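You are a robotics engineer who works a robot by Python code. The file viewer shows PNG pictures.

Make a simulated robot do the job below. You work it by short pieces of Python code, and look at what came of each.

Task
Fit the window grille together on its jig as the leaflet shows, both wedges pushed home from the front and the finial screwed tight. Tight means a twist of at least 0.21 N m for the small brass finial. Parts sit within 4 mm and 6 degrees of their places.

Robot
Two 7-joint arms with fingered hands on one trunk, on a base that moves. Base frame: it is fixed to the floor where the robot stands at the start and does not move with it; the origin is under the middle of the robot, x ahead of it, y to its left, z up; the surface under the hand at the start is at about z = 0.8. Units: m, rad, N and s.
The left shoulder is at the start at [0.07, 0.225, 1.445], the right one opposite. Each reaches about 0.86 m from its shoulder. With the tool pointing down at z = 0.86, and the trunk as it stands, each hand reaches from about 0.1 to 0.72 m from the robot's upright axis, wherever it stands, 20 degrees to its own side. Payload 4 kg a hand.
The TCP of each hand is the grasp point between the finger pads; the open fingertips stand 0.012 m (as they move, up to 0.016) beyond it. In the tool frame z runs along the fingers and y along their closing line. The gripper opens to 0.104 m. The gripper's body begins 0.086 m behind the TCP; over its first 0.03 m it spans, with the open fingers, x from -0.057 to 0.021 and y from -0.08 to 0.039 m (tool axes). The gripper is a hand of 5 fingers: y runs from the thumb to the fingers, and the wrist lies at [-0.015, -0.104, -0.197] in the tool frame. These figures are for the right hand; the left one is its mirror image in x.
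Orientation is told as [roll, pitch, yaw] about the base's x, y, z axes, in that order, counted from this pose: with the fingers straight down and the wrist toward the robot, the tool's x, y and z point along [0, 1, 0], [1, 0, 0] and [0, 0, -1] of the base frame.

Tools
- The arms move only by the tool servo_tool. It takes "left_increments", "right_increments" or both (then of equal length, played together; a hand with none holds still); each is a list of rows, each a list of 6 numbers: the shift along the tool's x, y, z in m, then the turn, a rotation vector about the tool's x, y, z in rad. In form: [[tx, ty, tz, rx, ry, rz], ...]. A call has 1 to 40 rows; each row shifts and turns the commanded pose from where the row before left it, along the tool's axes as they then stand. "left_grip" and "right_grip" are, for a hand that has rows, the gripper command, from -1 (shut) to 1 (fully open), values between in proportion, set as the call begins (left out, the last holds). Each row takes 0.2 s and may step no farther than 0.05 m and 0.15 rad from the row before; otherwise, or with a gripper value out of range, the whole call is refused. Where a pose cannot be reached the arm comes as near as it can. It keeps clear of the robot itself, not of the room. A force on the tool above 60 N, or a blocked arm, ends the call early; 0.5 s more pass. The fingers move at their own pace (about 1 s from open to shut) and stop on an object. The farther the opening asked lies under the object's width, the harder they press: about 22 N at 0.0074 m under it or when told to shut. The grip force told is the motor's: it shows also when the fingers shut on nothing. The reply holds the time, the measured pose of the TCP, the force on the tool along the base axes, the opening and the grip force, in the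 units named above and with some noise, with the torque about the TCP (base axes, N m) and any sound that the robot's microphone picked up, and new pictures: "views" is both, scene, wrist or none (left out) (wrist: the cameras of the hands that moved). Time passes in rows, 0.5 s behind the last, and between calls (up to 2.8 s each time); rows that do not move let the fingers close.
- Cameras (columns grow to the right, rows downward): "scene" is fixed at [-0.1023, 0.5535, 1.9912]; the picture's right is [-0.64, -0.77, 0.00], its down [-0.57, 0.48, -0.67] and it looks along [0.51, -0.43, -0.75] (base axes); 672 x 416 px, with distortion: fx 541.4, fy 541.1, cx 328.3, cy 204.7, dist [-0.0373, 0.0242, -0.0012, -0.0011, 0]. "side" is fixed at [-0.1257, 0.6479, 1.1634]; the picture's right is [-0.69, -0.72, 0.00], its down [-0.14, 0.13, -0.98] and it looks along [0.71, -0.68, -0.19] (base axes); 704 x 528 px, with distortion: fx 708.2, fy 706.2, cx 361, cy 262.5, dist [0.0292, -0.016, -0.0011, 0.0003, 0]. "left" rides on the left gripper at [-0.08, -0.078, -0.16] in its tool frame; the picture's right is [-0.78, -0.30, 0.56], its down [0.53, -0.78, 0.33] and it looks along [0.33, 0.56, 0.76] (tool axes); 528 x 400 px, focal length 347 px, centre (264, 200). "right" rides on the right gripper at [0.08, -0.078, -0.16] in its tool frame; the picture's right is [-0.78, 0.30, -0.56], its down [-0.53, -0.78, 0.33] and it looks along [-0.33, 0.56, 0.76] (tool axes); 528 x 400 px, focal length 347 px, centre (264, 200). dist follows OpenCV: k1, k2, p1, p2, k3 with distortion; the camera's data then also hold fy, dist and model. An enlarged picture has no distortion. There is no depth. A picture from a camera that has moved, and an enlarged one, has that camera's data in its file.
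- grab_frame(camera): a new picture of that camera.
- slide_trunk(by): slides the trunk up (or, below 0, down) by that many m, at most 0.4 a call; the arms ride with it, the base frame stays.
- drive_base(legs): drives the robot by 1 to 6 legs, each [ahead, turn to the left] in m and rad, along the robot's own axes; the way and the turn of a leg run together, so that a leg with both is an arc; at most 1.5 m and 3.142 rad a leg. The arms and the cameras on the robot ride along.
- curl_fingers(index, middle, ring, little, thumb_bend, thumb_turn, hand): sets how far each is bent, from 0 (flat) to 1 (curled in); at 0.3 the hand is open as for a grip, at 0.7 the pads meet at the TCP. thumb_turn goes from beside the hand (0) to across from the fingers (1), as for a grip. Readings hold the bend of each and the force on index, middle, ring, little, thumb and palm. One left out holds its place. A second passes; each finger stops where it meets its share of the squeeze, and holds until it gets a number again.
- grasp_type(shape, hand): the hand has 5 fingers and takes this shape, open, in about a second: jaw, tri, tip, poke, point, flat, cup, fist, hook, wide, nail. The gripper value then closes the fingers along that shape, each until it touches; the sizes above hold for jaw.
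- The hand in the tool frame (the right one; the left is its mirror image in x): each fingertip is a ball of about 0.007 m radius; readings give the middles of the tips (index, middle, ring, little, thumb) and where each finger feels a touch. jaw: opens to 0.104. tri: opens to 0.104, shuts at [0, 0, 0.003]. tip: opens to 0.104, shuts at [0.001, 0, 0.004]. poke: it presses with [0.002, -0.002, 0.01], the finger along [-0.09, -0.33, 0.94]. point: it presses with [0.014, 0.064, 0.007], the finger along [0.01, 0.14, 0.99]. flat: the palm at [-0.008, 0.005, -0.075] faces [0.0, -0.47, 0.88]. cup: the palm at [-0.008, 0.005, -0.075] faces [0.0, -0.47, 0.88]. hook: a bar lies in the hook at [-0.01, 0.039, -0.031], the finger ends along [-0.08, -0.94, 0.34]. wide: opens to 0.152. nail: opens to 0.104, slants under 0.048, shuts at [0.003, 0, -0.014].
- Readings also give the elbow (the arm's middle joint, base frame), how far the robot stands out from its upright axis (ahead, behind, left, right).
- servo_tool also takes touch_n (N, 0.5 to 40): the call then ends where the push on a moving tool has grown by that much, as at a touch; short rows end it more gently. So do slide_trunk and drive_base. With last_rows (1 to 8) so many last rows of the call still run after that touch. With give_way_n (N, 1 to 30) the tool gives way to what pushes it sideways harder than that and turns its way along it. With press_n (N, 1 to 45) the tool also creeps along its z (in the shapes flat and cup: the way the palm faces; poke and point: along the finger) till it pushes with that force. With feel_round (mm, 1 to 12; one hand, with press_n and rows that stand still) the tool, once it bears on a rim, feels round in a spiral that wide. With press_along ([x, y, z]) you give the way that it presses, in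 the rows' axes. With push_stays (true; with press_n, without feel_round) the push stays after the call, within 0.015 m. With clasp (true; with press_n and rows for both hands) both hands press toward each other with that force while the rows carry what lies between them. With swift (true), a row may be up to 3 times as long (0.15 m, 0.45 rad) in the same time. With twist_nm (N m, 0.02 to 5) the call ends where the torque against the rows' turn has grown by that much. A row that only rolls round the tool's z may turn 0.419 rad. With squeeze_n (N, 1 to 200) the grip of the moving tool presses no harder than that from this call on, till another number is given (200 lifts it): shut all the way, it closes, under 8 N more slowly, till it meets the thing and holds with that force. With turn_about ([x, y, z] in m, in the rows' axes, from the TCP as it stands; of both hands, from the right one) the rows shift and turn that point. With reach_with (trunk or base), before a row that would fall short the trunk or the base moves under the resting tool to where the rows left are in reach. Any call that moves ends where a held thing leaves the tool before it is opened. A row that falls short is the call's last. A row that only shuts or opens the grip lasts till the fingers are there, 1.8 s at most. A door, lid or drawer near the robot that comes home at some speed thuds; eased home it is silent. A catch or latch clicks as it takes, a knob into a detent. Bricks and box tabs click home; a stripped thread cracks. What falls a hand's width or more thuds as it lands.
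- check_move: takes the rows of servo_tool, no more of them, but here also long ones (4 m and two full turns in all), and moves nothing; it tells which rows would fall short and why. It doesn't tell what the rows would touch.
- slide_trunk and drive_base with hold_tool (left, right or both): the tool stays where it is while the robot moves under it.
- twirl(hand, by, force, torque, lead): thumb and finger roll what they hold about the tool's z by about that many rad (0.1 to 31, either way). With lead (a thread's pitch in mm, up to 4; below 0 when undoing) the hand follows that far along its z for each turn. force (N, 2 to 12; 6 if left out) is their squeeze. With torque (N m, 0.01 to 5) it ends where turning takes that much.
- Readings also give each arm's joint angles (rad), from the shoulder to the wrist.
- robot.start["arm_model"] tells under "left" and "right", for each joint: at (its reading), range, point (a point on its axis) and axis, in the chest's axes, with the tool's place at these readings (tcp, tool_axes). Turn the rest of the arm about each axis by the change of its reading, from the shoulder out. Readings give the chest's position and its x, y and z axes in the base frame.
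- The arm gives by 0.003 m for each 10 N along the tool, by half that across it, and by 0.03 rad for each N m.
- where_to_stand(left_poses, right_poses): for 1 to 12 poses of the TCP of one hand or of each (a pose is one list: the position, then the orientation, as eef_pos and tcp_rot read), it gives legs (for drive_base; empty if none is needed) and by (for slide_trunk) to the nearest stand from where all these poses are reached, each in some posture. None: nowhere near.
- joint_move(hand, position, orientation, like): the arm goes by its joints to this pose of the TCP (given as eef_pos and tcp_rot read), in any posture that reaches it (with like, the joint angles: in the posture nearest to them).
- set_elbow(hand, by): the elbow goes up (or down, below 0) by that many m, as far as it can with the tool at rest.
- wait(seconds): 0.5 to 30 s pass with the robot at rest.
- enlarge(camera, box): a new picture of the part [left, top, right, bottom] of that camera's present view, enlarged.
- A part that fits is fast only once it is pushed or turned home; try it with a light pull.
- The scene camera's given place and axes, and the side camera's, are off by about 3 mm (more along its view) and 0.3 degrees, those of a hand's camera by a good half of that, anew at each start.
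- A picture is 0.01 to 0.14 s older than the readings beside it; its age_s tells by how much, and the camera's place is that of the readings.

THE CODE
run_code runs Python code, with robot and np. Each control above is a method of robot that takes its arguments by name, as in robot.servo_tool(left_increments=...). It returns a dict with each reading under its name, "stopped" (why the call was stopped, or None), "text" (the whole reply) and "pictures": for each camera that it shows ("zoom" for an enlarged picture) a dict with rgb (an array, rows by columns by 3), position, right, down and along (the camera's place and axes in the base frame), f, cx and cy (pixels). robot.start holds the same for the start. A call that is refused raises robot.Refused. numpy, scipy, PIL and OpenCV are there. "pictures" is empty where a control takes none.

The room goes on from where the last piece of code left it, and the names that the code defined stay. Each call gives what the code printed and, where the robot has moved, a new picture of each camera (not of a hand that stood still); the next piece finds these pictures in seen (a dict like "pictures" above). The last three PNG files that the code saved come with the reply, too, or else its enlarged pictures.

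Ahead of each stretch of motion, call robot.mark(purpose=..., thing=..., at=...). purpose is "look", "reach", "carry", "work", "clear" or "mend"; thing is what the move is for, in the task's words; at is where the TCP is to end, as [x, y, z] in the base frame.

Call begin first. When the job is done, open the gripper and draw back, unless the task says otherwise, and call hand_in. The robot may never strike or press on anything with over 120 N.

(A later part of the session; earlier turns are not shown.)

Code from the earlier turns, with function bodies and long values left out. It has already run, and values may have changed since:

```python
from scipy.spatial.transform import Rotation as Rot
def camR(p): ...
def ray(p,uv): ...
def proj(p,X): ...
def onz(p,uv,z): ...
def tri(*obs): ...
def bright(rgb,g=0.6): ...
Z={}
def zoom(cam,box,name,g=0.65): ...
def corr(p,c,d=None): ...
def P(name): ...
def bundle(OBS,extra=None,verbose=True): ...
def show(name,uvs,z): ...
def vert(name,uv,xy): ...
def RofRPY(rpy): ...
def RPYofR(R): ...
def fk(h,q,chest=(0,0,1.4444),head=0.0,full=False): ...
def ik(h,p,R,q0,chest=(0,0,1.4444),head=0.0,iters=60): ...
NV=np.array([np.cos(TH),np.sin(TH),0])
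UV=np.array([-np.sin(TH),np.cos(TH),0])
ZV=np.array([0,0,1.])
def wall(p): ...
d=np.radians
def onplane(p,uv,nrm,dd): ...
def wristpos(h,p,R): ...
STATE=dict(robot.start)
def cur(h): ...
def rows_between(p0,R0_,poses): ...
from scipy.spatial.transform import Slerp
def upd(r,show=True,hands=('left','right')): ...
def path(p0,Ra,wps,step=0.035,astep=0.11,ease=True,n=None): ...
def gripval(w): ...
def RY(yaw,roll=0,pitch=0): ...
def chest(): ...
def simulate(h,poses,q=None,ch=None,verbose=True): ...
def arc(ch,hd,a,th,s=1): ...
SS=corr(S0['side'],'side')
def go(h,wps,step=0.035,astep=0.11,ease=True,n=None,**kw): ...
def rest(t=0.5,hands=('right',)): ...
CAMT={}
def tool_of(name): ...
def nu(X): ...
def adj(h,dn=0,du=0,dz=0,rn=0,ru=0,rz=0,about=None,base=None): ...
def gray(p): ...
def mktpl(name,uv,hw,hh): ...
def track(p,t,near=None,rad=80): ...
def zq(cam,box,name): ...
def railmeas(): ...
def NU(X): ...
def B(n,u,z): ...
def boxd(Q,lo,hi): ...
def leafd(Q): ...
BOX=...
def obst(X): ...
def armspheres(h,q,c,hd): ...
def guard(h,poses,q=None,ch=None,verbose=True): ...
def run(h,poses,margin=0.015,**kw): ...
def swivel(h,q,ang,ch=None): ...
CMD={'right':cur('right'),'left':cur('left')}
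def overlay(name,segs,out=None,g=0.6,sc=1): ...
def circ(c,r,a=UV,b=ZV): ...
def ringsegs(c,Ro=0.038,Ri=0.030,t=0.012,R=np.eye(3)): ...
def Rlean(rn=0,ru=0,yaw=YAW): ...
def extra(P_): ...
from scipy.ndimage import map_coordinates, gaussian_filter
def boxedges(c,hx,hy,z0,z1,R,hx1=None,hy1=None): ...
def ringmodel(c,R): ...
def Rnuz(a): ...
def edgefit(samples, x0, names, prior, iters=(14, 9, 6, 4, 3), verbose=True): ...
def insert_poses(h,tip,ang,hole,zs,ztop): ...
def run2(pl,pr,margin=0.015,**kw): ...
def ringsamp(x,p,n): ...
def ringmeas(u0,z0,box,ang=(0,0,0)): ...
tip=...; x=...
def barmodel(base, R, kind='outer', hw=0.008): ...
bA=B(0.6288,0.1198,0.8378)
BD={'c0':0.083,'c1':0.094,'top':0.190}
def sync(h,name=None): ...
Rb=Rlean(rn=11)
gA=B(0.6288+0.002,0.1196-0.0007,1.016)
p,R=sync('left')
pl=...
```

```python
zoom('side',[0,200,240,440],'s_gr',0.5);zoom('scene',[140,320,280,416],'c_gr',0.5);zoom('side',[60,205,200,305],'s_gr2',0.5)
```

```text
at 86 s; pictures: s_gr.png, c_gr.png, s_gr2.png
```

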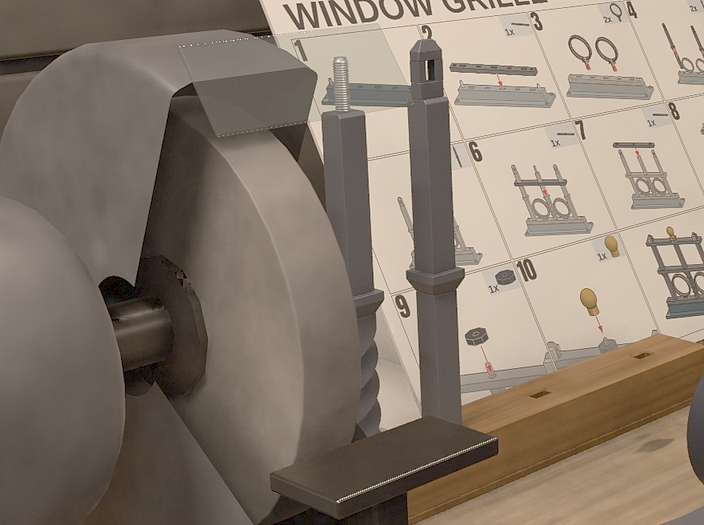

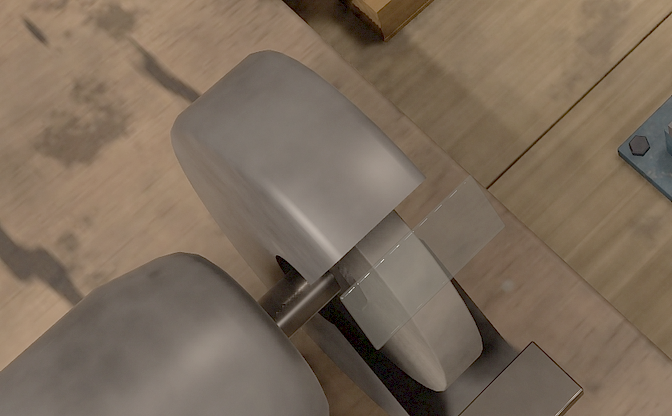

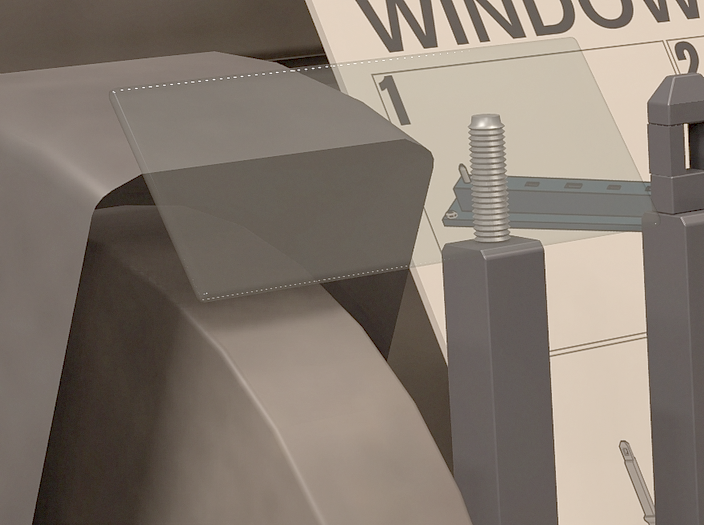

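```python
for nm,a,b in [('shield TL',(112,92),(341,297)),('shield BL',(201,299),(378,349)),('shield TR',(573,37),(470,177)),('shield BR',(656,229),(505,229)),('guard R',(432,158),(424,182))]:
    X,e=tri((P('s_gr2'),a),(P('c_gr'),b)); print(nm,nu(X),e)
for nm,a,b in [('rest',(498,438),(582,390)),('rest2',(424,415),(532,341))]:
    X,e=tri((P('s_gr'),a),(P('c_gr'),b)); print(nm,nu(X),e)
print(nu(onplane(P('s_gr'),(140,38),UV,0.40)),nu(onplane(P('s_gr'),(0,196),UV,0.47)))
```

```text
shield TL [0.3747 0.4153 1.1054] [0.1, 0.1]
shield BL [0.3579 0.4155 1.0816] [0.0, 0.0]
shield TR [0.3736 0.3473 1.106 ] [0.4, 0.4]
shield BR [0.3571 0.3474 1.081 ] [0.0, 0.0]
guard R [0.3939 0.357  1.0886] [0.7, 0.7]
rest [0.3186 0.352  0.9816] [0.2, 0.2]
rest2 [0.3517 0.3523 0.9814] [0.8, 0.8]
[0.4216 0.4    1.1029] [0.3723 0.47   1.0723]
at 86 s; pictures: none, as the robot has not moved
```

```python
BOX['grinder']=([0.355,0.346,0.85],[0.56,0.9,1.108]);BOX['rest']=([0.315,0.35,0.85],[0.36,0.42,0.985])
r=run('left',pl,grip=gripval(0.04),still=1,squeeze_n=15)
zoom('side',[140,165,280,270],'s_r1');zoom('left',[180,170,440,370],'l_r2',0.5)
for n in ['s_r1','l_r2']: overlay(n,barmodel(bA,np.eye(3)),g=0.5)
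print(nu(tool_of('l_r2')[0]))
```

```text
guard left {'grinder': (0.044, 'upper', 11), 'otherarm': (0.04, 'cam', 0)} ikerr 0.0000 jointmargin 0.35 q [ 0.51  0.34 -0.57  1.59  0.02 -1.44  0.61] elb [0.245 0.326 1.181]
t 90.6 stopped None
left p [0.6087, 0.2097, 1.0502] rpy° [10.77, 0.0, 8.14] F [-0.3, -0.2, -1.4] T [-0.03, -0.05, -0.01] w 0.0398 g 0.0 elb [0.2446, 0.3264, 1.1809] wall 0.799
  >> left joints allow a turn about the tool's z of: [2.269, -1.92] | stops so far: 1
[0.6332 0.1179 1.0498]
at 91 s; pictures: scene, left, side, s_r1.png, l_r2.png
```

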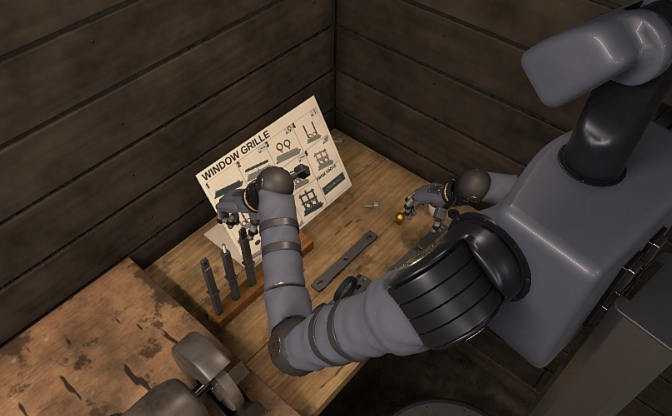

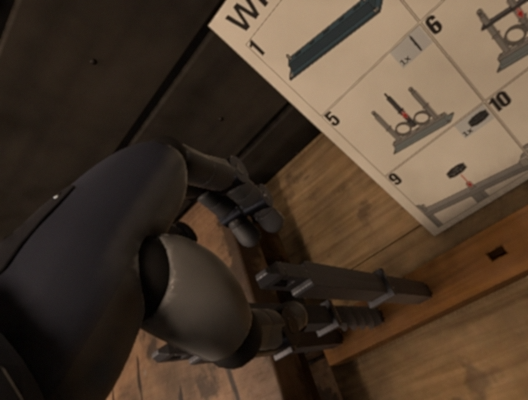

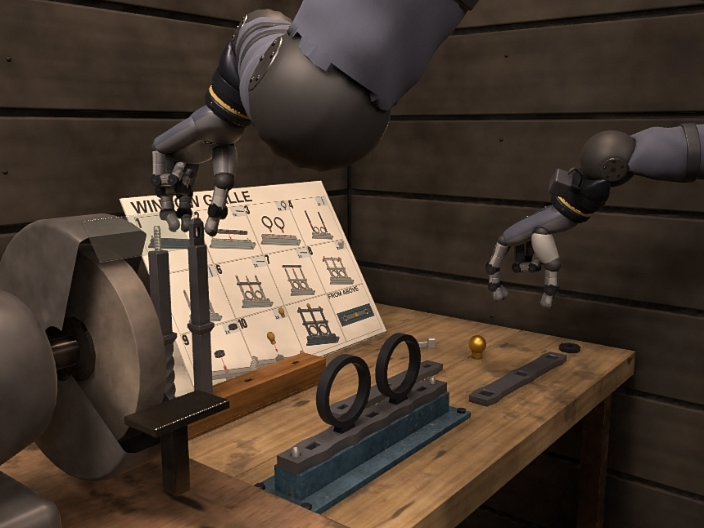

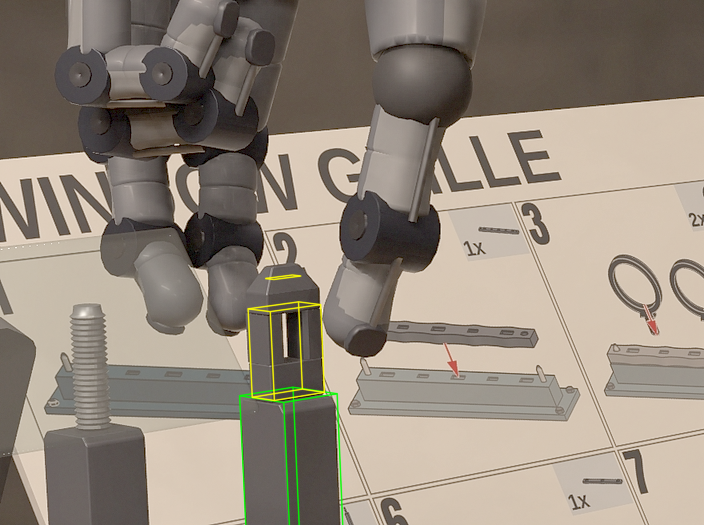

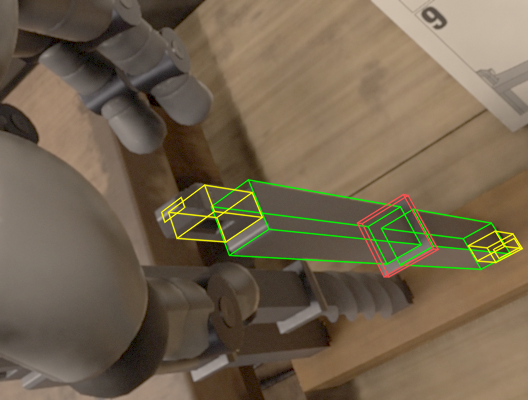

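```python
sync('left','l_r2')
r=go('left',[(gA,Rb)],step=0.014,still=1)
p,R=sync('left'); print(nu(p),nu(gA))
e=gA-p; e[2]=0
r=run('left',[(p+e,Rb)] if np.linalg.norm(e)>0.0012 else [],still=6,grip=-1,squeeze_n=15); print(STATE['left_fingertips'],STATE['left_finger forces'])
robot.mark(purpose='carry',thing='outer bar',at=B(0.4205,-0.044,1.025).tolist())
p,R=CMD['left']
r=go('left',[(p+[0,0,0.042],R)],step=0.008,still=2)
print(STATE['left_fingertips'],STATE['left_finger forces'])
zoom('side',[140,165,280,270],'s_r1');zoom('side',[150,290,270,410],'s_r2');zoom('left',[220,200,460,380],'l_r2',0.5)
```

```text
guard left {'grinder': (0.045, 'upper', 0)} ikerr 0.0001 jointmargin 0.59 q [ 0.49  0.33 -0.59  1.51 -0.01 -1.35  0.64] elb [0.238 0.323 1.173]
t 91.9 stopped None
left p [0.6041, 0.2095, 1.0151] rpy° [10.77, 0.0, 8.14] F [-0.2, 0.2, 0.1] T [0.02, 0.0, 0.02] w 0.0398 g 0.0 elb [0.2341, 0.3225, 1.1699] wall 0.797
  >> left joints allow a turn about the tool's z of: [2.094, -1.745] | stops so far: 1
[0.6294 0.1176 1.017 ] [0.6308 0.1189 1.016 ]
guard left {'grinder': (0.048, 'upper', 0)} ikerr 0.0000 jointmargin 0.65 q [ 0.49  0.33 -0.58  1.51 -0.01 -1.35  0.63] elb [0.237 0.322 1.173]
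t 93.8 stopped None
left p [0.6054, 0.2099, 1.0161] rpy° [11.23, 0.0, 8.54] F [0.2, 0.2, 0.0] T [-0.03, 0.02, -0.02] w 0.009 g 14.9 elb [0.2349, 0.3209, 1.1733] wall 0.795
  >> left joints allow a turn about the tool's z of: [2.094, -1.745] | stops so far: 1
[[-0.009, 0.0114, 0.0036], [0.0095, 0.0107, 0.0055], [0.0251, -0.0072, -0.0581], [0.0359, -0.0081, -0.064], [-0.0001, -0.015, 0.0044]] [6.2, 8.8, 0.0, 0.0, 15.1, 0.0]
guard left {'grinder': (0.045, 'upper', 6)} ikerr 0.0001 jointmargin 0.54 q [ 0.53  0.34 -0.56  1.6   0.03 -1.46  0.6 ] elb [0.247 0.326 1.181]
t 95.9 stopped None
left p [0.6045, 0.209, 1.0582] rpy° [11.23, 0.0, 8.65] F [0.4, -0.1, -4.3] T [-0.01, -0.03, 0.0] w 0.0081 g 15.3 elb [0.2458, 0.3251, 1.1815] wall 0.797
  >> left joints allow a turn about the tool's z of: [2.269, -2.094] | stops so far: 1
[[-0.009, 0.0114, 0.0036], [0.0068, 0.0103, 0.0045], [0.0253, -0.0042, -0.0665], [0.0372, -0.0059, -0.0707], [-0.0011, -0.0155, 0.0031]] [5.6, 9.6, 0.1, 0.0, 15.1, 0.0]
at 96 s; pictures: scene, left, side, s_r1.png, s_r2.png, l_r2.png
```

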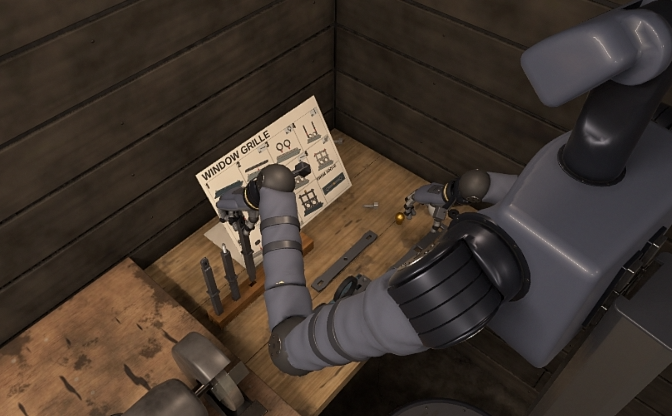

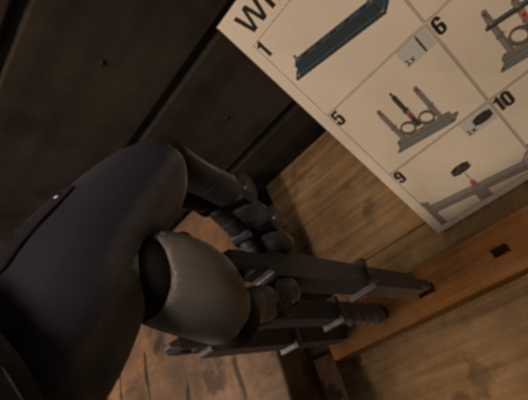

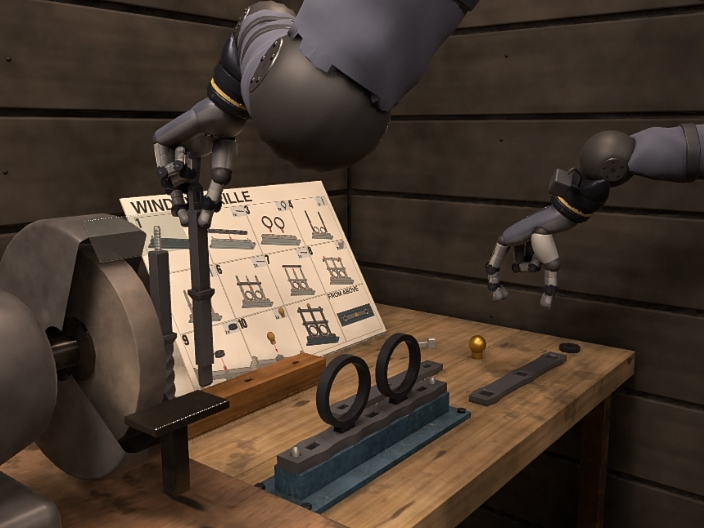

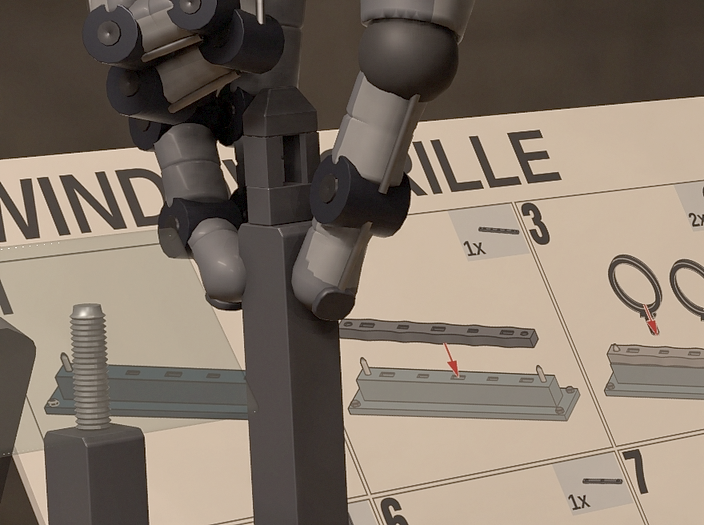

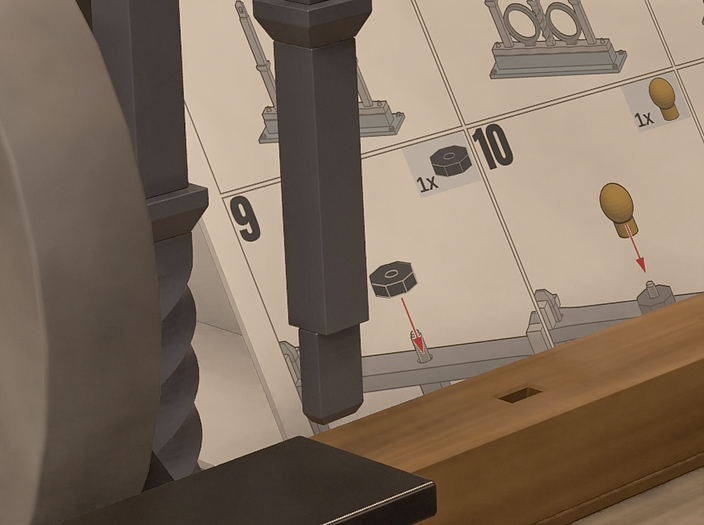

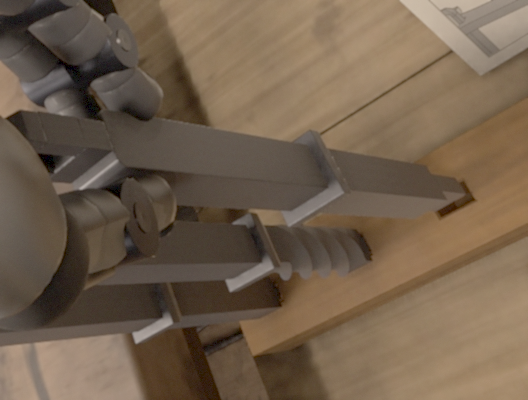

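```python
TEN=0.027
def barmodel(base,R,kind='outer',hw=0.008):
    s=[(e,(0,255,0)) for e in (boxedges(base,hw,hw,0,0.083,R) if kind=='outer' else boxedges(base,hw,hw,0,0.0,R)[:1])+boxedges(base,hw,hw,0.094,0.189,R)]
    s+=[(e,(255,80,80)) for e in boxedges(base,0.0115,0.0115,0.090,0.094,R)]
    s+=[(e,(255,255,0)) for e in boxedges(base,0.004,0.0075,0,-TEN+0.003,R)+boxedges(base,0.0022,0.0057,-TEN,-TEN,R)[:1]]
    if kind=='outer': s+=[(e,(255,255,0)) for e in boxedges(base,0.004,0.008,0.19,0.2135,R)]
    return s
def boxsil(c,R,hx,hy,z0,z1,p,nz=12,horiz=False):
    X=[];T=[];K=[]
    ax=[R@NV,R@UV,R@ZV]
    for sx in(-1,1):
        for sy in(-1,1):
            Y=c+sx*hx*ax[0]+sy*hy*ax[1]+np.outer(np.linspace(z0,z1,nz),ax[2]); v=p['position']-Y
            X.append(Y);T.append(np.tile(ax[2],(nz,1)));K.append(((v@ax[0])*sx>0)!=((v@ax[1])*sy>0))
    return np.vstack(X),np.vstack(T),np.concatenate(K)
def hedge(c,R,hx,hy,z,which,n=5):
    X=[];T=[];s=np.linspace(-0.7,0.7,n)
    for w in which:
        if w[1]=='n': X.append(c+(1 if w[0]=='+' else -1)*hx*(R@NV)+np.outer(s*hy,R@UV)+z*(R@ZV));T.append(np.tile(R@UV,(n,1)))
        else: X.append(c+(1 if w[0]=='+' else -1)*hy*(R@UV)+np.outer(s*hx,R@NV)+z*(R@ZV));T.append(np.tile(R@NV,(n,1)))
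    X=np.vstack(X);return X,np.vstack(T),np.ones(len(X),bool)
BK={'kind':'outer'}
def barsamp(x,p,n):
    c=B(*x[:3]);R=Rnuz(x[3:6]);parts=[]
    if n[0]=='l':
        parts+=[boxsil(c,R,0.008,0.008,0.11,0.155,p),hedge(c,R,0.0115,0.0115,0.090,['-n','-u'])]
        if BK['kind']=='outer': parts+=[boxsil(c,R,0.008,0.008,0.003,0.04,p)]
        parts+=[boxsil(c,R,0.004,0.0075,-TEN+0.004,-0.020,p,3)] if False else []
    else:
        parts+=[boxsil(c,R,0.008,0.008,0.1,0.16,p),boxsil(c,R,0.004,0.0075,-TEN+0.005,-0.005,p,8),hedge(c,R,0.0115,0.0115,0.094,['-n','+u'])]
        if BK['kind']=='outer': parts+=[boxsil(c,R,0.008,0.008,0.003,0.075,p,16),hedge(c,R,0.008,0.008,0,['-n','+u'])]
    return tuple(np.concatenate([q[i] for q in parts]) for i in range(3))
x=edgefit(barsamp,[0.6288,0.1196,0.880,0,0,0],['s_r1','s_r2','l_r2'],np.array([.003]*3+[.02,.02,.1]),iters=(14,9,6,4,3))
c=B(*x[:3]);R=Rnuz(x[3:]);print(x[:3],np.degrees(x[3:]),'tip',nu(c-TEN*R@ZV))
for n in ['s_r1','s_r2','l_r2']: overlay(n,barmodel(c,R),g=0.5,sc=1.2)
pt,Rt=tool_of('l_r2'); print('tcp',nu(pt))
```

```text
n [('s_r1', 15), ('s_r2', 61), ('l_r2', 55)] med res 0.46 sd [0.0001 0.0001 0.0002 0.0012 0.0013 0.0171]
[0.6275 0.1177 0.8797] [-0.5143 -0.0082 -5.3638] tip [0.6275 0.1175 0.8527]
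tcp [0.6297 0.1191 1.0589]
at 96 s; pictures: s_r1.png, s_r2.png, l_r2.png
```

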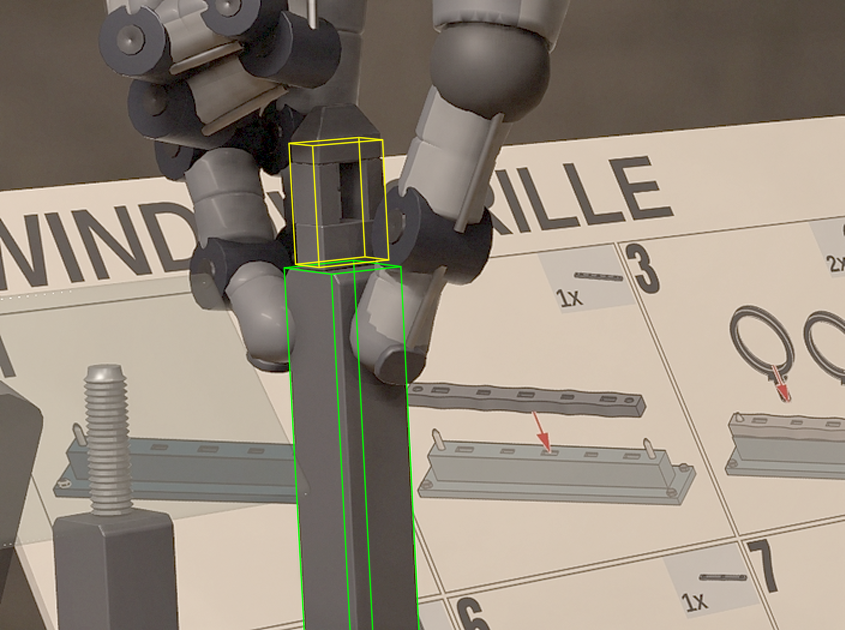

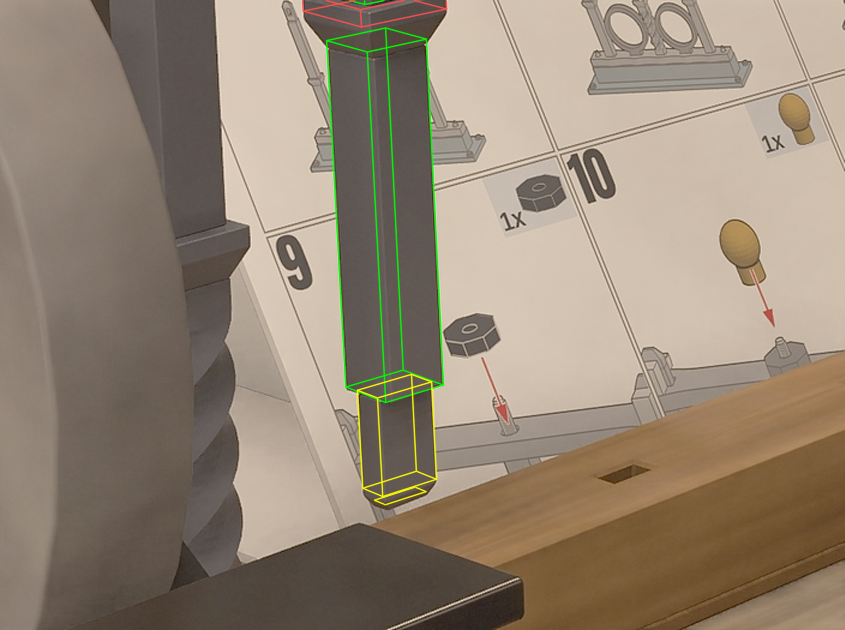

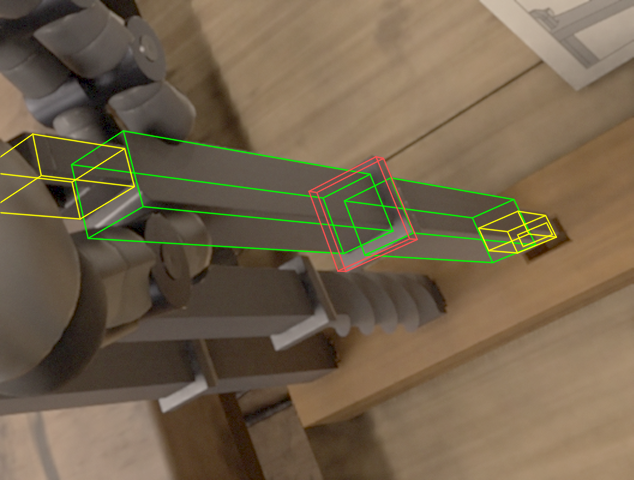

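```python
TEN=0.028
def boxsil(c,R,hx,hy,z0,z1,p,nz=12):
    X=[];T=[];K=[]
    ax=[R@NV,R@UV,R@ZV]
    for sx in(-1,1):
        for sy in(-1,1):
            Y=c+sx*hx*ax[0]+sy*hy*ax[1]+np.outer(np.linspace(z0,z1,nz),ax[2]); v=p['position']-Y
            X.append(Y);T.append(np.tile(ax[2],(nz,1)));K.append(((v@ax[0])*sx>0)|((v@ax[1])*sy>0))
    return np.vstack(X),np.vstack(T),np.concatenate(K)
x=edgefit(barsamp,x,['s_r1','s_r2','l_r2'],np.array([.003]*3+[.02,.02,.1]),iters=(9,6,4,3))
c=B(*x[:3]);R=Rnuz(x[3:]);tip=c-TEN*R@ZV;print(x[:3],np.degrees(x[3:]),'tip',nu(tip))
def smooth(p0,Ra,wps,N):
    dense=path(p0,Ra,wps,step=0.002,astep=0.02,ease=False); Ps=np.array([p0]+[q[0] for q in dense]); Rs=Rot.from_matrix(np.array([Ra]+[q[1] for q in dense]))
    t=np.linspace(0,1,N+1)[1:]; s=(10*t**3-15*t**4+6*t**5)*len(dense); i=np.arange(len(Ps)); sl=Slerp(i,Rs)
    return [(np.array([np.interp(v,i,Ps[:,k]) for k in range(3)]),sl(min(v,i[-1])).as_matrix()) for v in s]
p,R0c=sync('left','l_r2'); off=p-c; Rc=Rnuz([0,0,-x[5]*0.9])@R0c
def tcp_for(n,u,ztip): return B(n,u,ztip+TEN)+np.array([off[0],off[1],off[2]])*[1,1,1]
off=p-(c+(p[2]-c[2])*(R@ZV))+[0,0,p[2]-c[2]]; print(NU(off))
poses=smooth(p,R0c,[(tcp_for(0.59,0.10,0.864),R0c),(tcp_for(0.50,-0.015,0.868),Rc),(tcp_for(0.445,-0.046,0.864),Rc),(tcp_for(0.4186,-0.045,0.856),Rc)],20)
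r=run('left',poses,still=2)
def barmeas(u0,zt,ang=(0,0,0),n0=0.4186,iters=(24,16,10,6,4,3),scene=False):
    uv=proj(SS,B(n0,u0,zt+0.04))[0]; zq('side',[uv[0]-65,uv[1]-52,uv[0]+65,uv[1]+52],'s_r2')
    uv=proj(SS,B(n0,u0,zt+0.15))[0]; zq('side',[uv[0]-65,uv[1]-52,uv[0]+65,uv[1]+52],'s_r1'); zq('left',[250,210,470,370],'l_r2')
    x=edgefit(barsamp,[n0,u0,zt+TEN,*ang],['s_r1','s_r2','l_r2'],np.array([.003]*3+[.02,.02,.1]),iters=iters)
    c=B(*x[:3]);R=Rnuz(x[3:]);tip=c-TEN*R@ZV;print(x[:3],np.degrees(x[3:]),'tip',nu(tip),'tcp',nu(tool_of('l_r2')[0]));return x,c,R,tip
for i in range(3):
    x,c,R,tip=barmeas(-0.045,0.856)
    if i<2: upd(robot.wait(seconds=0.5),False)
for n in ['s_r1','s_r2','l_r2']: overlay(n,barmodel(c,R),g=0.5,sc=1.2)
```

```text
n [('s_r1', 24), ('s_r2', 82), ('l_r2', 76)] med res 0.52 sd [0.0001 0.0001 0.0002 0.0011 0.0011 0.0077]
[0.6276 0.1176 0.8796] [-0.4756  0.0332  1.9112] tip [0.6275 0.1174 0.8516]
[0.002  0.     0.1793]
guard left {'grinder': (0.045, 'upper', 0)} ikerr 0.0000 jointmargin 0.12 q [ 0.31  0.06 -0.97  1.94 -0.38 -1.88  0.87] elb [0.187 0.23  1.133]
t 100.4 stopped None
left p [0.4229, 0.0188, 1.0621] rpy° [11.12, -0.34, 7.05] F [0.3, -0.4, -4.5] T [-0.02, -0.03, -0.02] w 0.0069 g 15.0 elb [0.1892, 0.2314, 1.1337] wall 0.713
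  >> left joints allow a turn about the tool's z of: [4.538, -0.349] | stops so far: 1
n [('s_r1', 52), ('s_r2', 67), ('l_r2', 76)] med res 0.52 sd [0.0001 0.0001 0.0001 0.0014 0.0008 0.0055]
[ 0.4158 -0.0412  0.8819] [ 0.2176  1.2972 13.2112] tip [ 0.4152 -0.0412  0.8539] tcp [ 0.4211 -0.0442  1.0634]
n [('s_r1', 53), ('s_r2', 67), ('l_r2', 80)] med res 0.52 sd [0.0001 0.0001 0.0001 0.0014 0.0008 0.0055]
[ 0.4157 -0.0412  0.882 ] [ 0.217   1.2788 12.4401] tip [ 0.4151 -0.0412  0.854 ] tcp [ 0.4212 -0.0442  1.0634]
n [('s_r1', 52), ('s_r2', 67), ('l_r2', 78)] med res 0.5 sd [0.0001 0.0001 0.0001 0.0014 0.0008 0.0056]
[ 0.4159 -0.0413  0.8821] [ 0.1584  1.2476 13.3168] tip [ 0.4153 -0.0413  0.8541] tcp [ 0.4212 -0.0442  1.0635]
at 101 s; pictures: scene, left, side, s_r1.png, s_r2.png, l_r2.png
```

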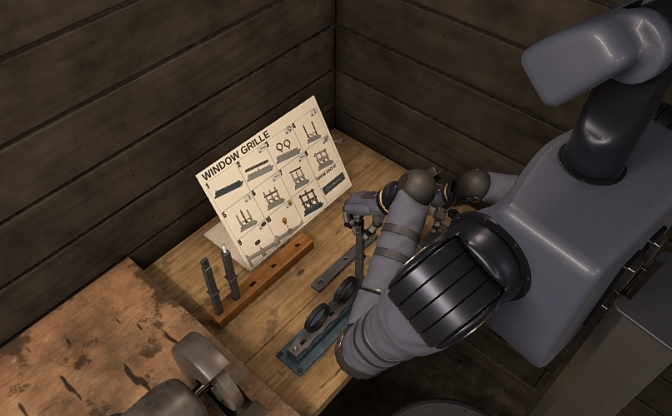

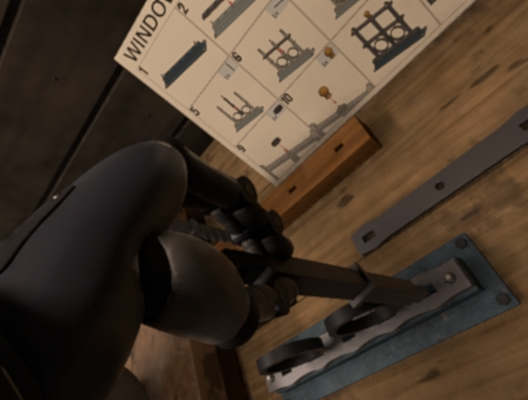

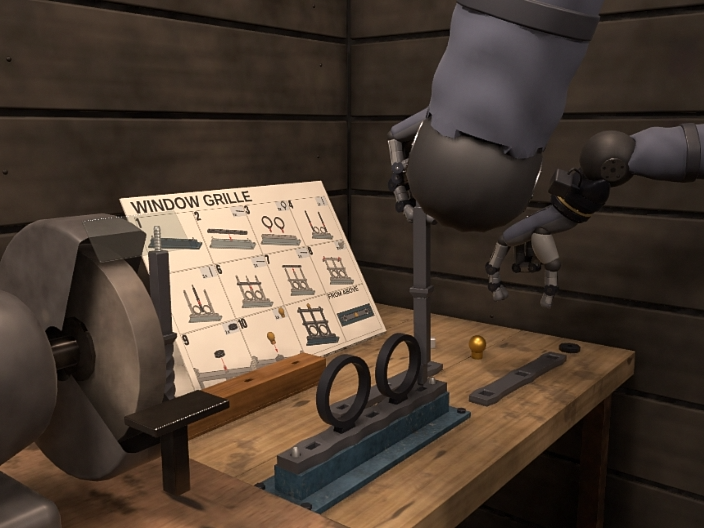

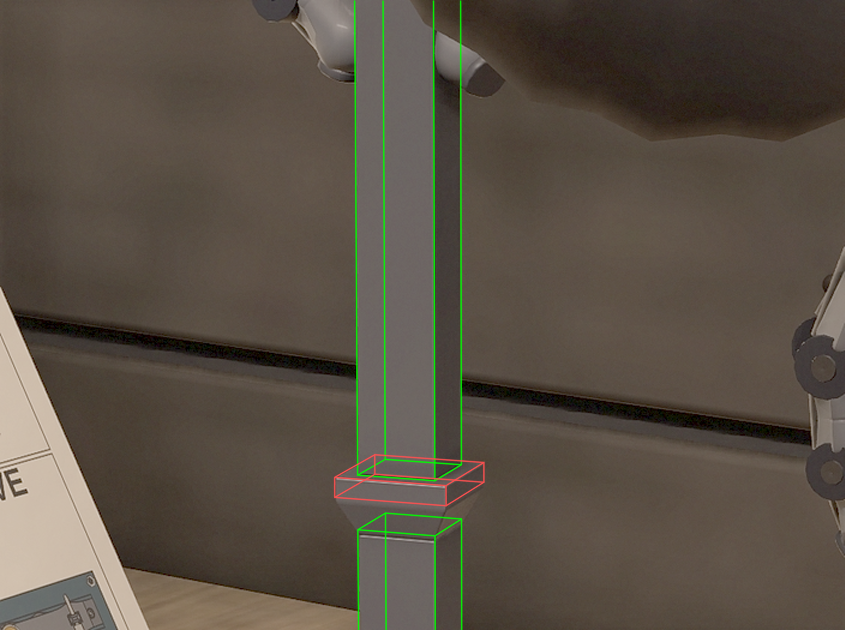

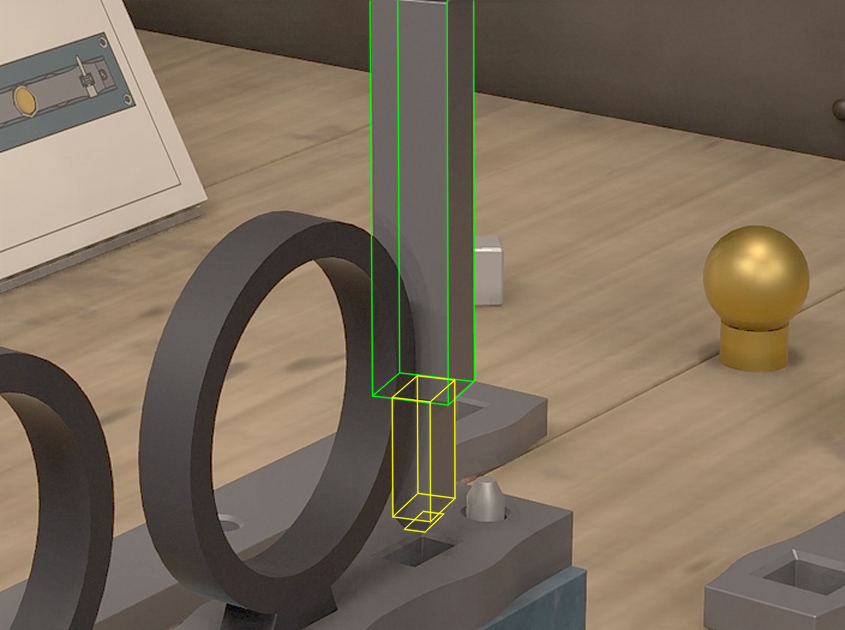

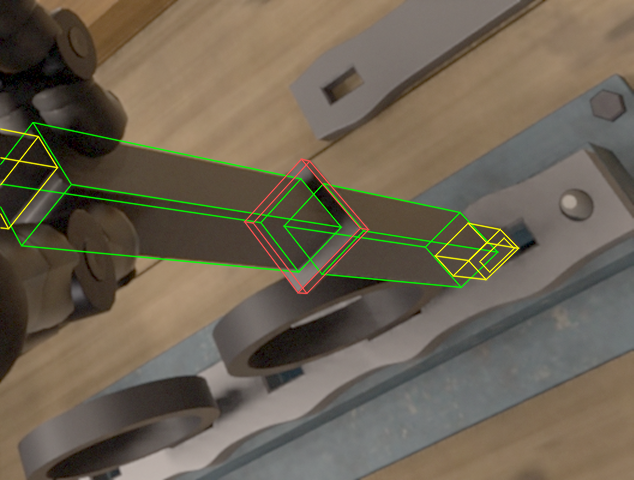

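```python
sync('left','l_r2')
ang=x[3:]
tg=(0.4186,-0.0442)
ps=[]
for f in (0.3,0.7,1.0):
    ps+=insert_poses('left',tip,ang*f,(tip@NV+(tg[0]-tip@NV)*f,tip@UV+(tg[1]-tip@UV)*f),[0.0074-0.0044*f],0.8466)
r=run('left',ps,still=2)
x,c,R,tip=barmeas(-0.044,0.8496); print(STATE['left_fingertips'],STATE['left_finger forces'])
for n in ['s_r1','s_r2','l_r2']: overlay(n,barmodel(c,R),g=0.5)
```

```text
guard left {} ikerr 0.0000 jointmargin 0.17 q [ 0.31  0.17 -1.01  2.01 -0.29 -1.74  0.77] elb [0.186 0.264 1.138]
t 102.9 stopped None
left p [0.422, 0.0147, 1.0588] rpy° [11.12, -1.2, -6.47] F [0.6, -0.2, -4.4] T [-0.01, -0.02, -0.01] w 0.0074 g 14.9 elb [0.1852, 0.2608, 1.137] wall 0.743
  >> left joints allow a turn about the tool's z of: [4.363, -0.698] | stops so far: 1
n [('s_r1', 54), ('s_r2', 63), ('l_r2', 81)] med res 0.52 sd [0.0001 0.0001 0.0001 0.0014 0.001  0.0067]
[ 0.4191 -0.0413  0.8772] [ 1.1154 -0.0552  1.1679] tip [ 0.4191 -0.0408  0.8492] tcp [ 0.42   -0.0476  1.0584]
[[-0.0087, 0.0066, 0.0027], [0.0069, 0.0098, 0.0037], [0.0253, -0.0042, -0.0665], [0.0372, -0.0059, -0.0707], [-0.0002, -0.0147, 0.0024]] [6.1, 16.5, 0.0, 0.0, 14.3, 0.1]
at 103 s; pictures: scene, left, side, s_r1.png, s_r2.png, l_r2.png
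```

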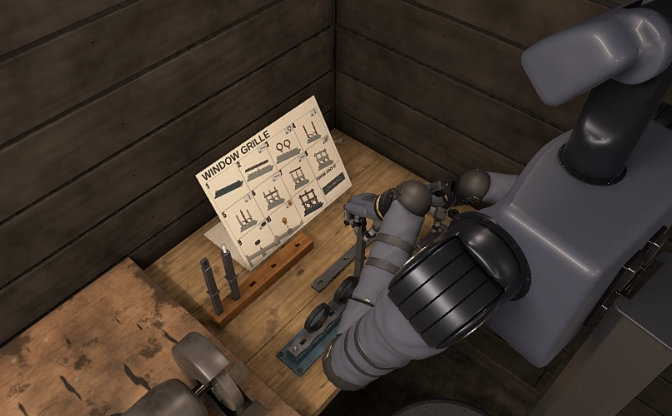

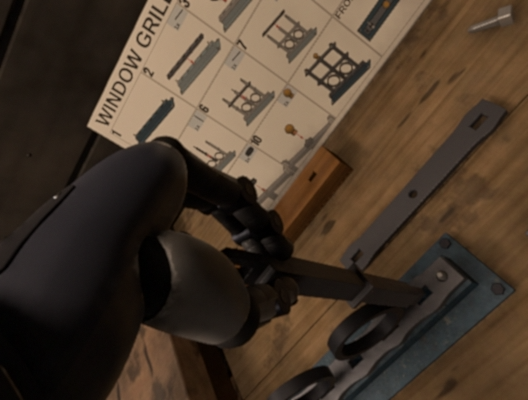

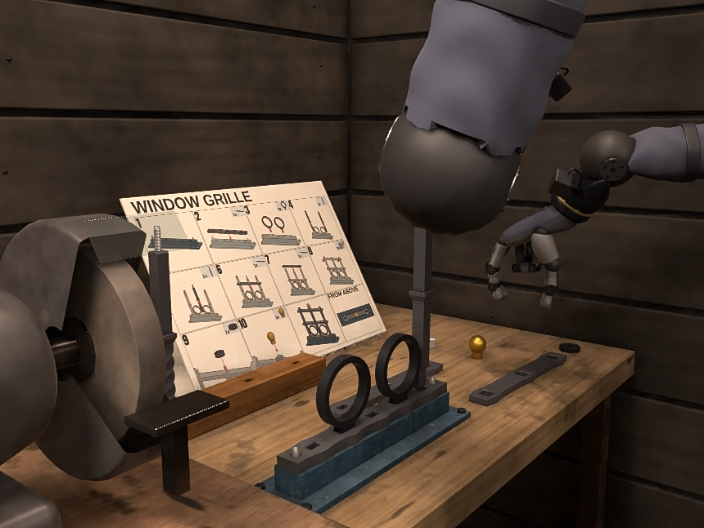

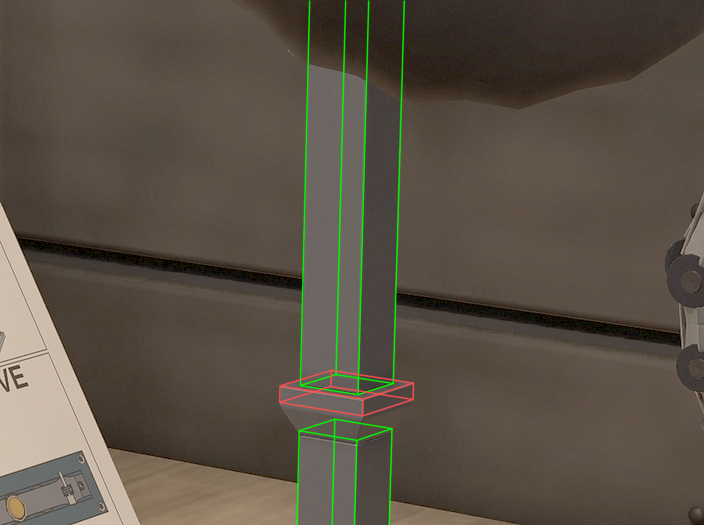

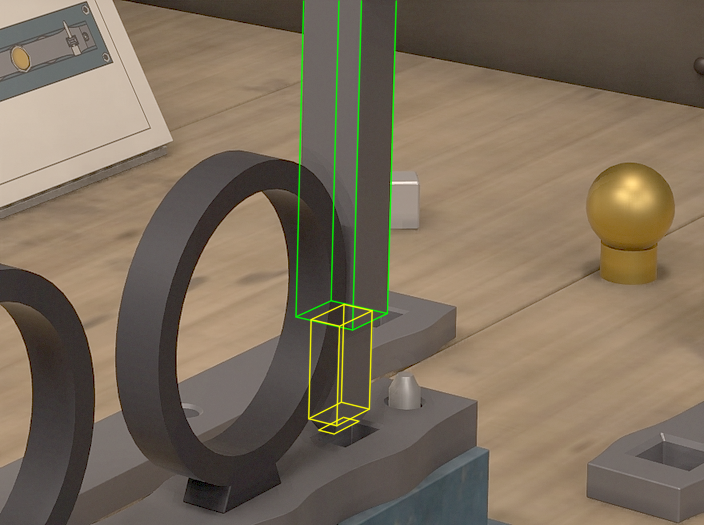

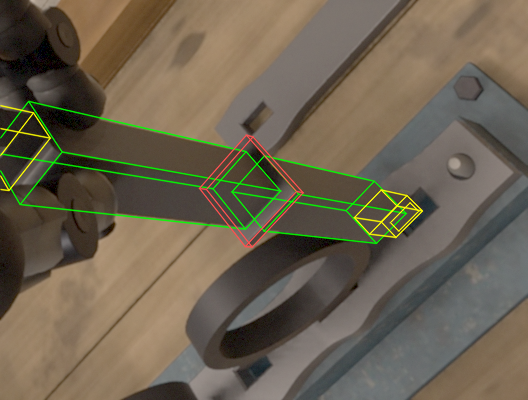

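```python
sync('left','l_r2')
r=run('left',insert_poses('left',tip,x[3:]*0.5,(0.4189,-0.0426),[0.0024],0.8466)+insert_poses('left',tip,x[3:]*[1.1,1,1],(0.4186,-0.0445),[0.002],0.8466),still=2)
x,c,R,tip=barmeas(-0.044,0.8486); print(STATE['left_fingertips'],STATE['left_finger forces'])
ZS=[0.0008,-0.0005,-0.002,-0.004,-0.007,-0.0105,-0.0145,-0.0185,-0.022,-0.025,-0.027,-0.0288,-0.0305]
if np.hypot(tip@NV-0.4186,tip@UV+0.0442)<0.0015:
    r=run('left',insert_poses('left',tip,x[3:]*0,((0.4186+tip@NV)/2,(-0.0442+tip@UV)/2),ZS,0.8466),touch_n=6)
    x,c,R,tip=barmeas(-0.044,sync('left')[0][2]-0.2092)
for n in ['s_r1','s_r2','l_r2']: overlay(n,barmodel(c,R),g=0.5)
```

```text
guard left {} ikerr 0.0001 jointmargin 0.29 q [ 0.3   0.18 -0.99  2.02 -0.26 -1.7   0.76] elb [0.183 0.27  1.137]
t 103.8 stopped None
left p [0.4217, 0.0166, 1.0581] rpy° [9.8, -1.38, -7.73] F [-0.5, 0.1, -5.1] T [-0.02, 0.03, 0.0] w 0.0064 g 14.8 elb [0.1798, 0.272, 1.1357] wall 0.755
  >> left joints allow a turn about the tool's z of: [4.363, -0.698] | stops so far: 1
n [('s_r1', 55), ('s_r2', 55), ('l_r2', 82)] med res 1.2 sd [0.0001 0.0002 0.0002 0.0017 0.0011 0.0075]
[ 0.4245 -0.0381  0.8775] [ 0.4096 -1.4858 33.1762] tip [ 0.4251 -0.0377  0.8495] tcp [ 0.4199 -0.0461  1.0576]
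[[-0.0087, 0.0066, 0.0027], [0.0108, 0.009, 0.0042], [0.0253, -0.0042, -0.0665], [0.0372, -0.0059, -0.0707], [-0.0035, -0.0122, 0.0027]] [1.5, 11.0, 0.1, 0.1, 11.7, 0.0]
at 104 s; pictures: scene, side, s_r1.png, s_r2.png, l_r2.png
```

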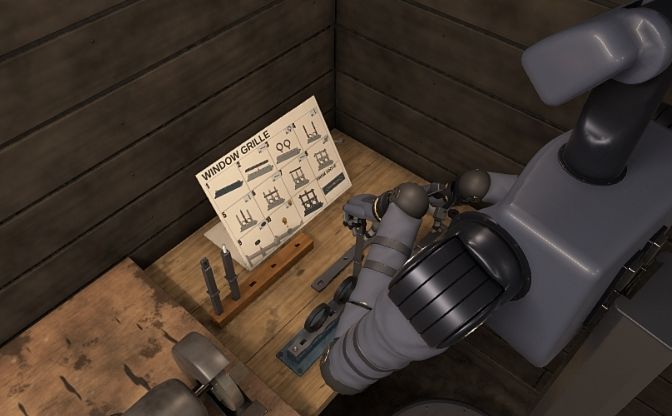

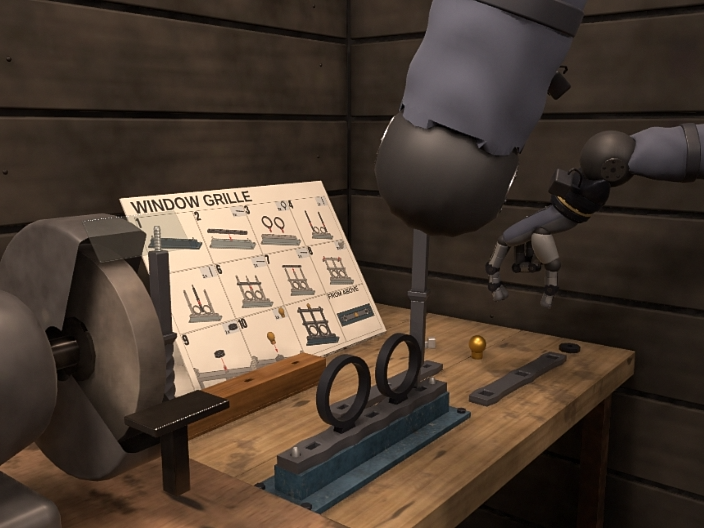

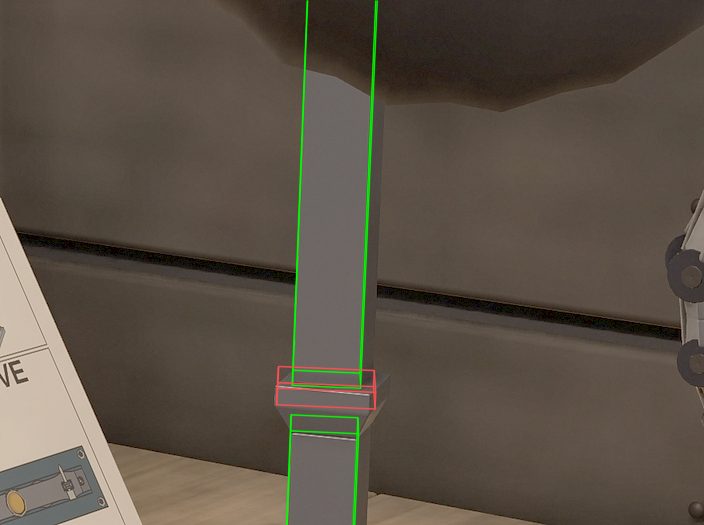

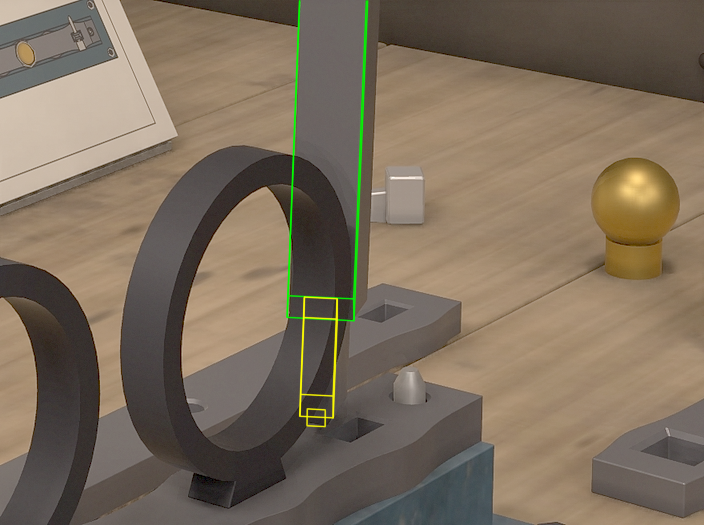

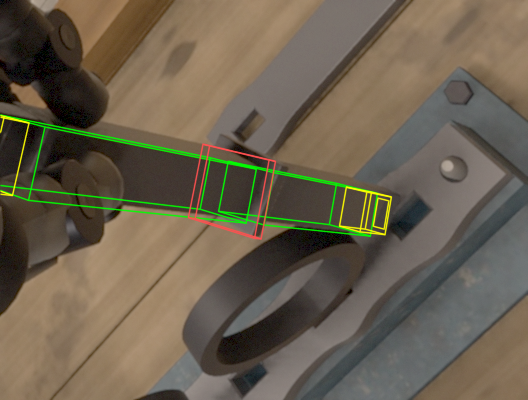

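```python
def edgescore(samples,x,names):
    tot=[]
    for n in names:
        p=P(n); G=gaussian_filter(np.log(np.asarray(Z[n]['rgb']).astype(float)+12),(1.2,1.2,0)); X,T,k=samples(x,p,n); uv=proj(p,X); tv=proj(p,X+T*1e-4)-uv; nv=np.c_[-tv[:,1],tv[:,0]]; nv/=np.linalg.norm(nv,axis=1)[:,None]+1e-12
        H,W=G.shape[:2]; k=k&(uv[:,0]>3)&(uv[:,1]>3)&(uv[:,0]<W-3)&(uv[:,1]<H-3)
        f=lambda Q:np.stack([map_coordinates(G[...,c],[Q[:,1],Q[:,0]],order=1,mode='nearest') for c in range(3)],-1)
        tot+=list(np.minimum(np.linalg.norm(f(uv+1.5*nv)-f(uv-1.5*nv),axis=1),0.25)[k])
    return float(np.mean(tot))
def barfit(x0s,names=('s_r1','s_r2','l_r2')):
    res=[]
    for x0 in x0s:
        x=edgefit(barsamp,x0,list(names),np.array([.004]*3+[.03,.03,.15]),iters=(20,12,7,4,3),verbose=False); res.append((edgescore(barsamp,x,names),x))
    res.sort(key=lambda a:-a[0]); print([(round(s,3),round(np.degrees(x[5]),1)) for s,x in res]); x=res[0][1]
    c=B(*x[:3]);R=Rnuz(x[3:]);tip=c-TEN*R@ZV;print(x[:3],np.degrees(x[3:]),'tip',nu(tip));return x,c,R,tip
x,c,R,tip=barfit([[0.4235,-0.040,0.877,0.007,-0.02,d(a)] for a in (10,17,22,27)])
for n in ['s_r2','l_r2']: overlay(n,barmodel(c,R),g=0.45,sc=1.3)
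zoom('left',[200,200,340,330],'l_t1',0.4)
```

```text
[(0.2, np.float64(33.4)), (0.2, np.float64(33.2)), (0.2, np.float64(33.2)), (0.2, np.float64(33.4))]
[ 0.4245 -0.038   0.8775] [ 0.3935 -1.4915 33.4398] tip [ 0.4251 -0.0377  0.8496]
at 104 s; pictures: s_r2.png, l_r2.png, l_t1.png
```

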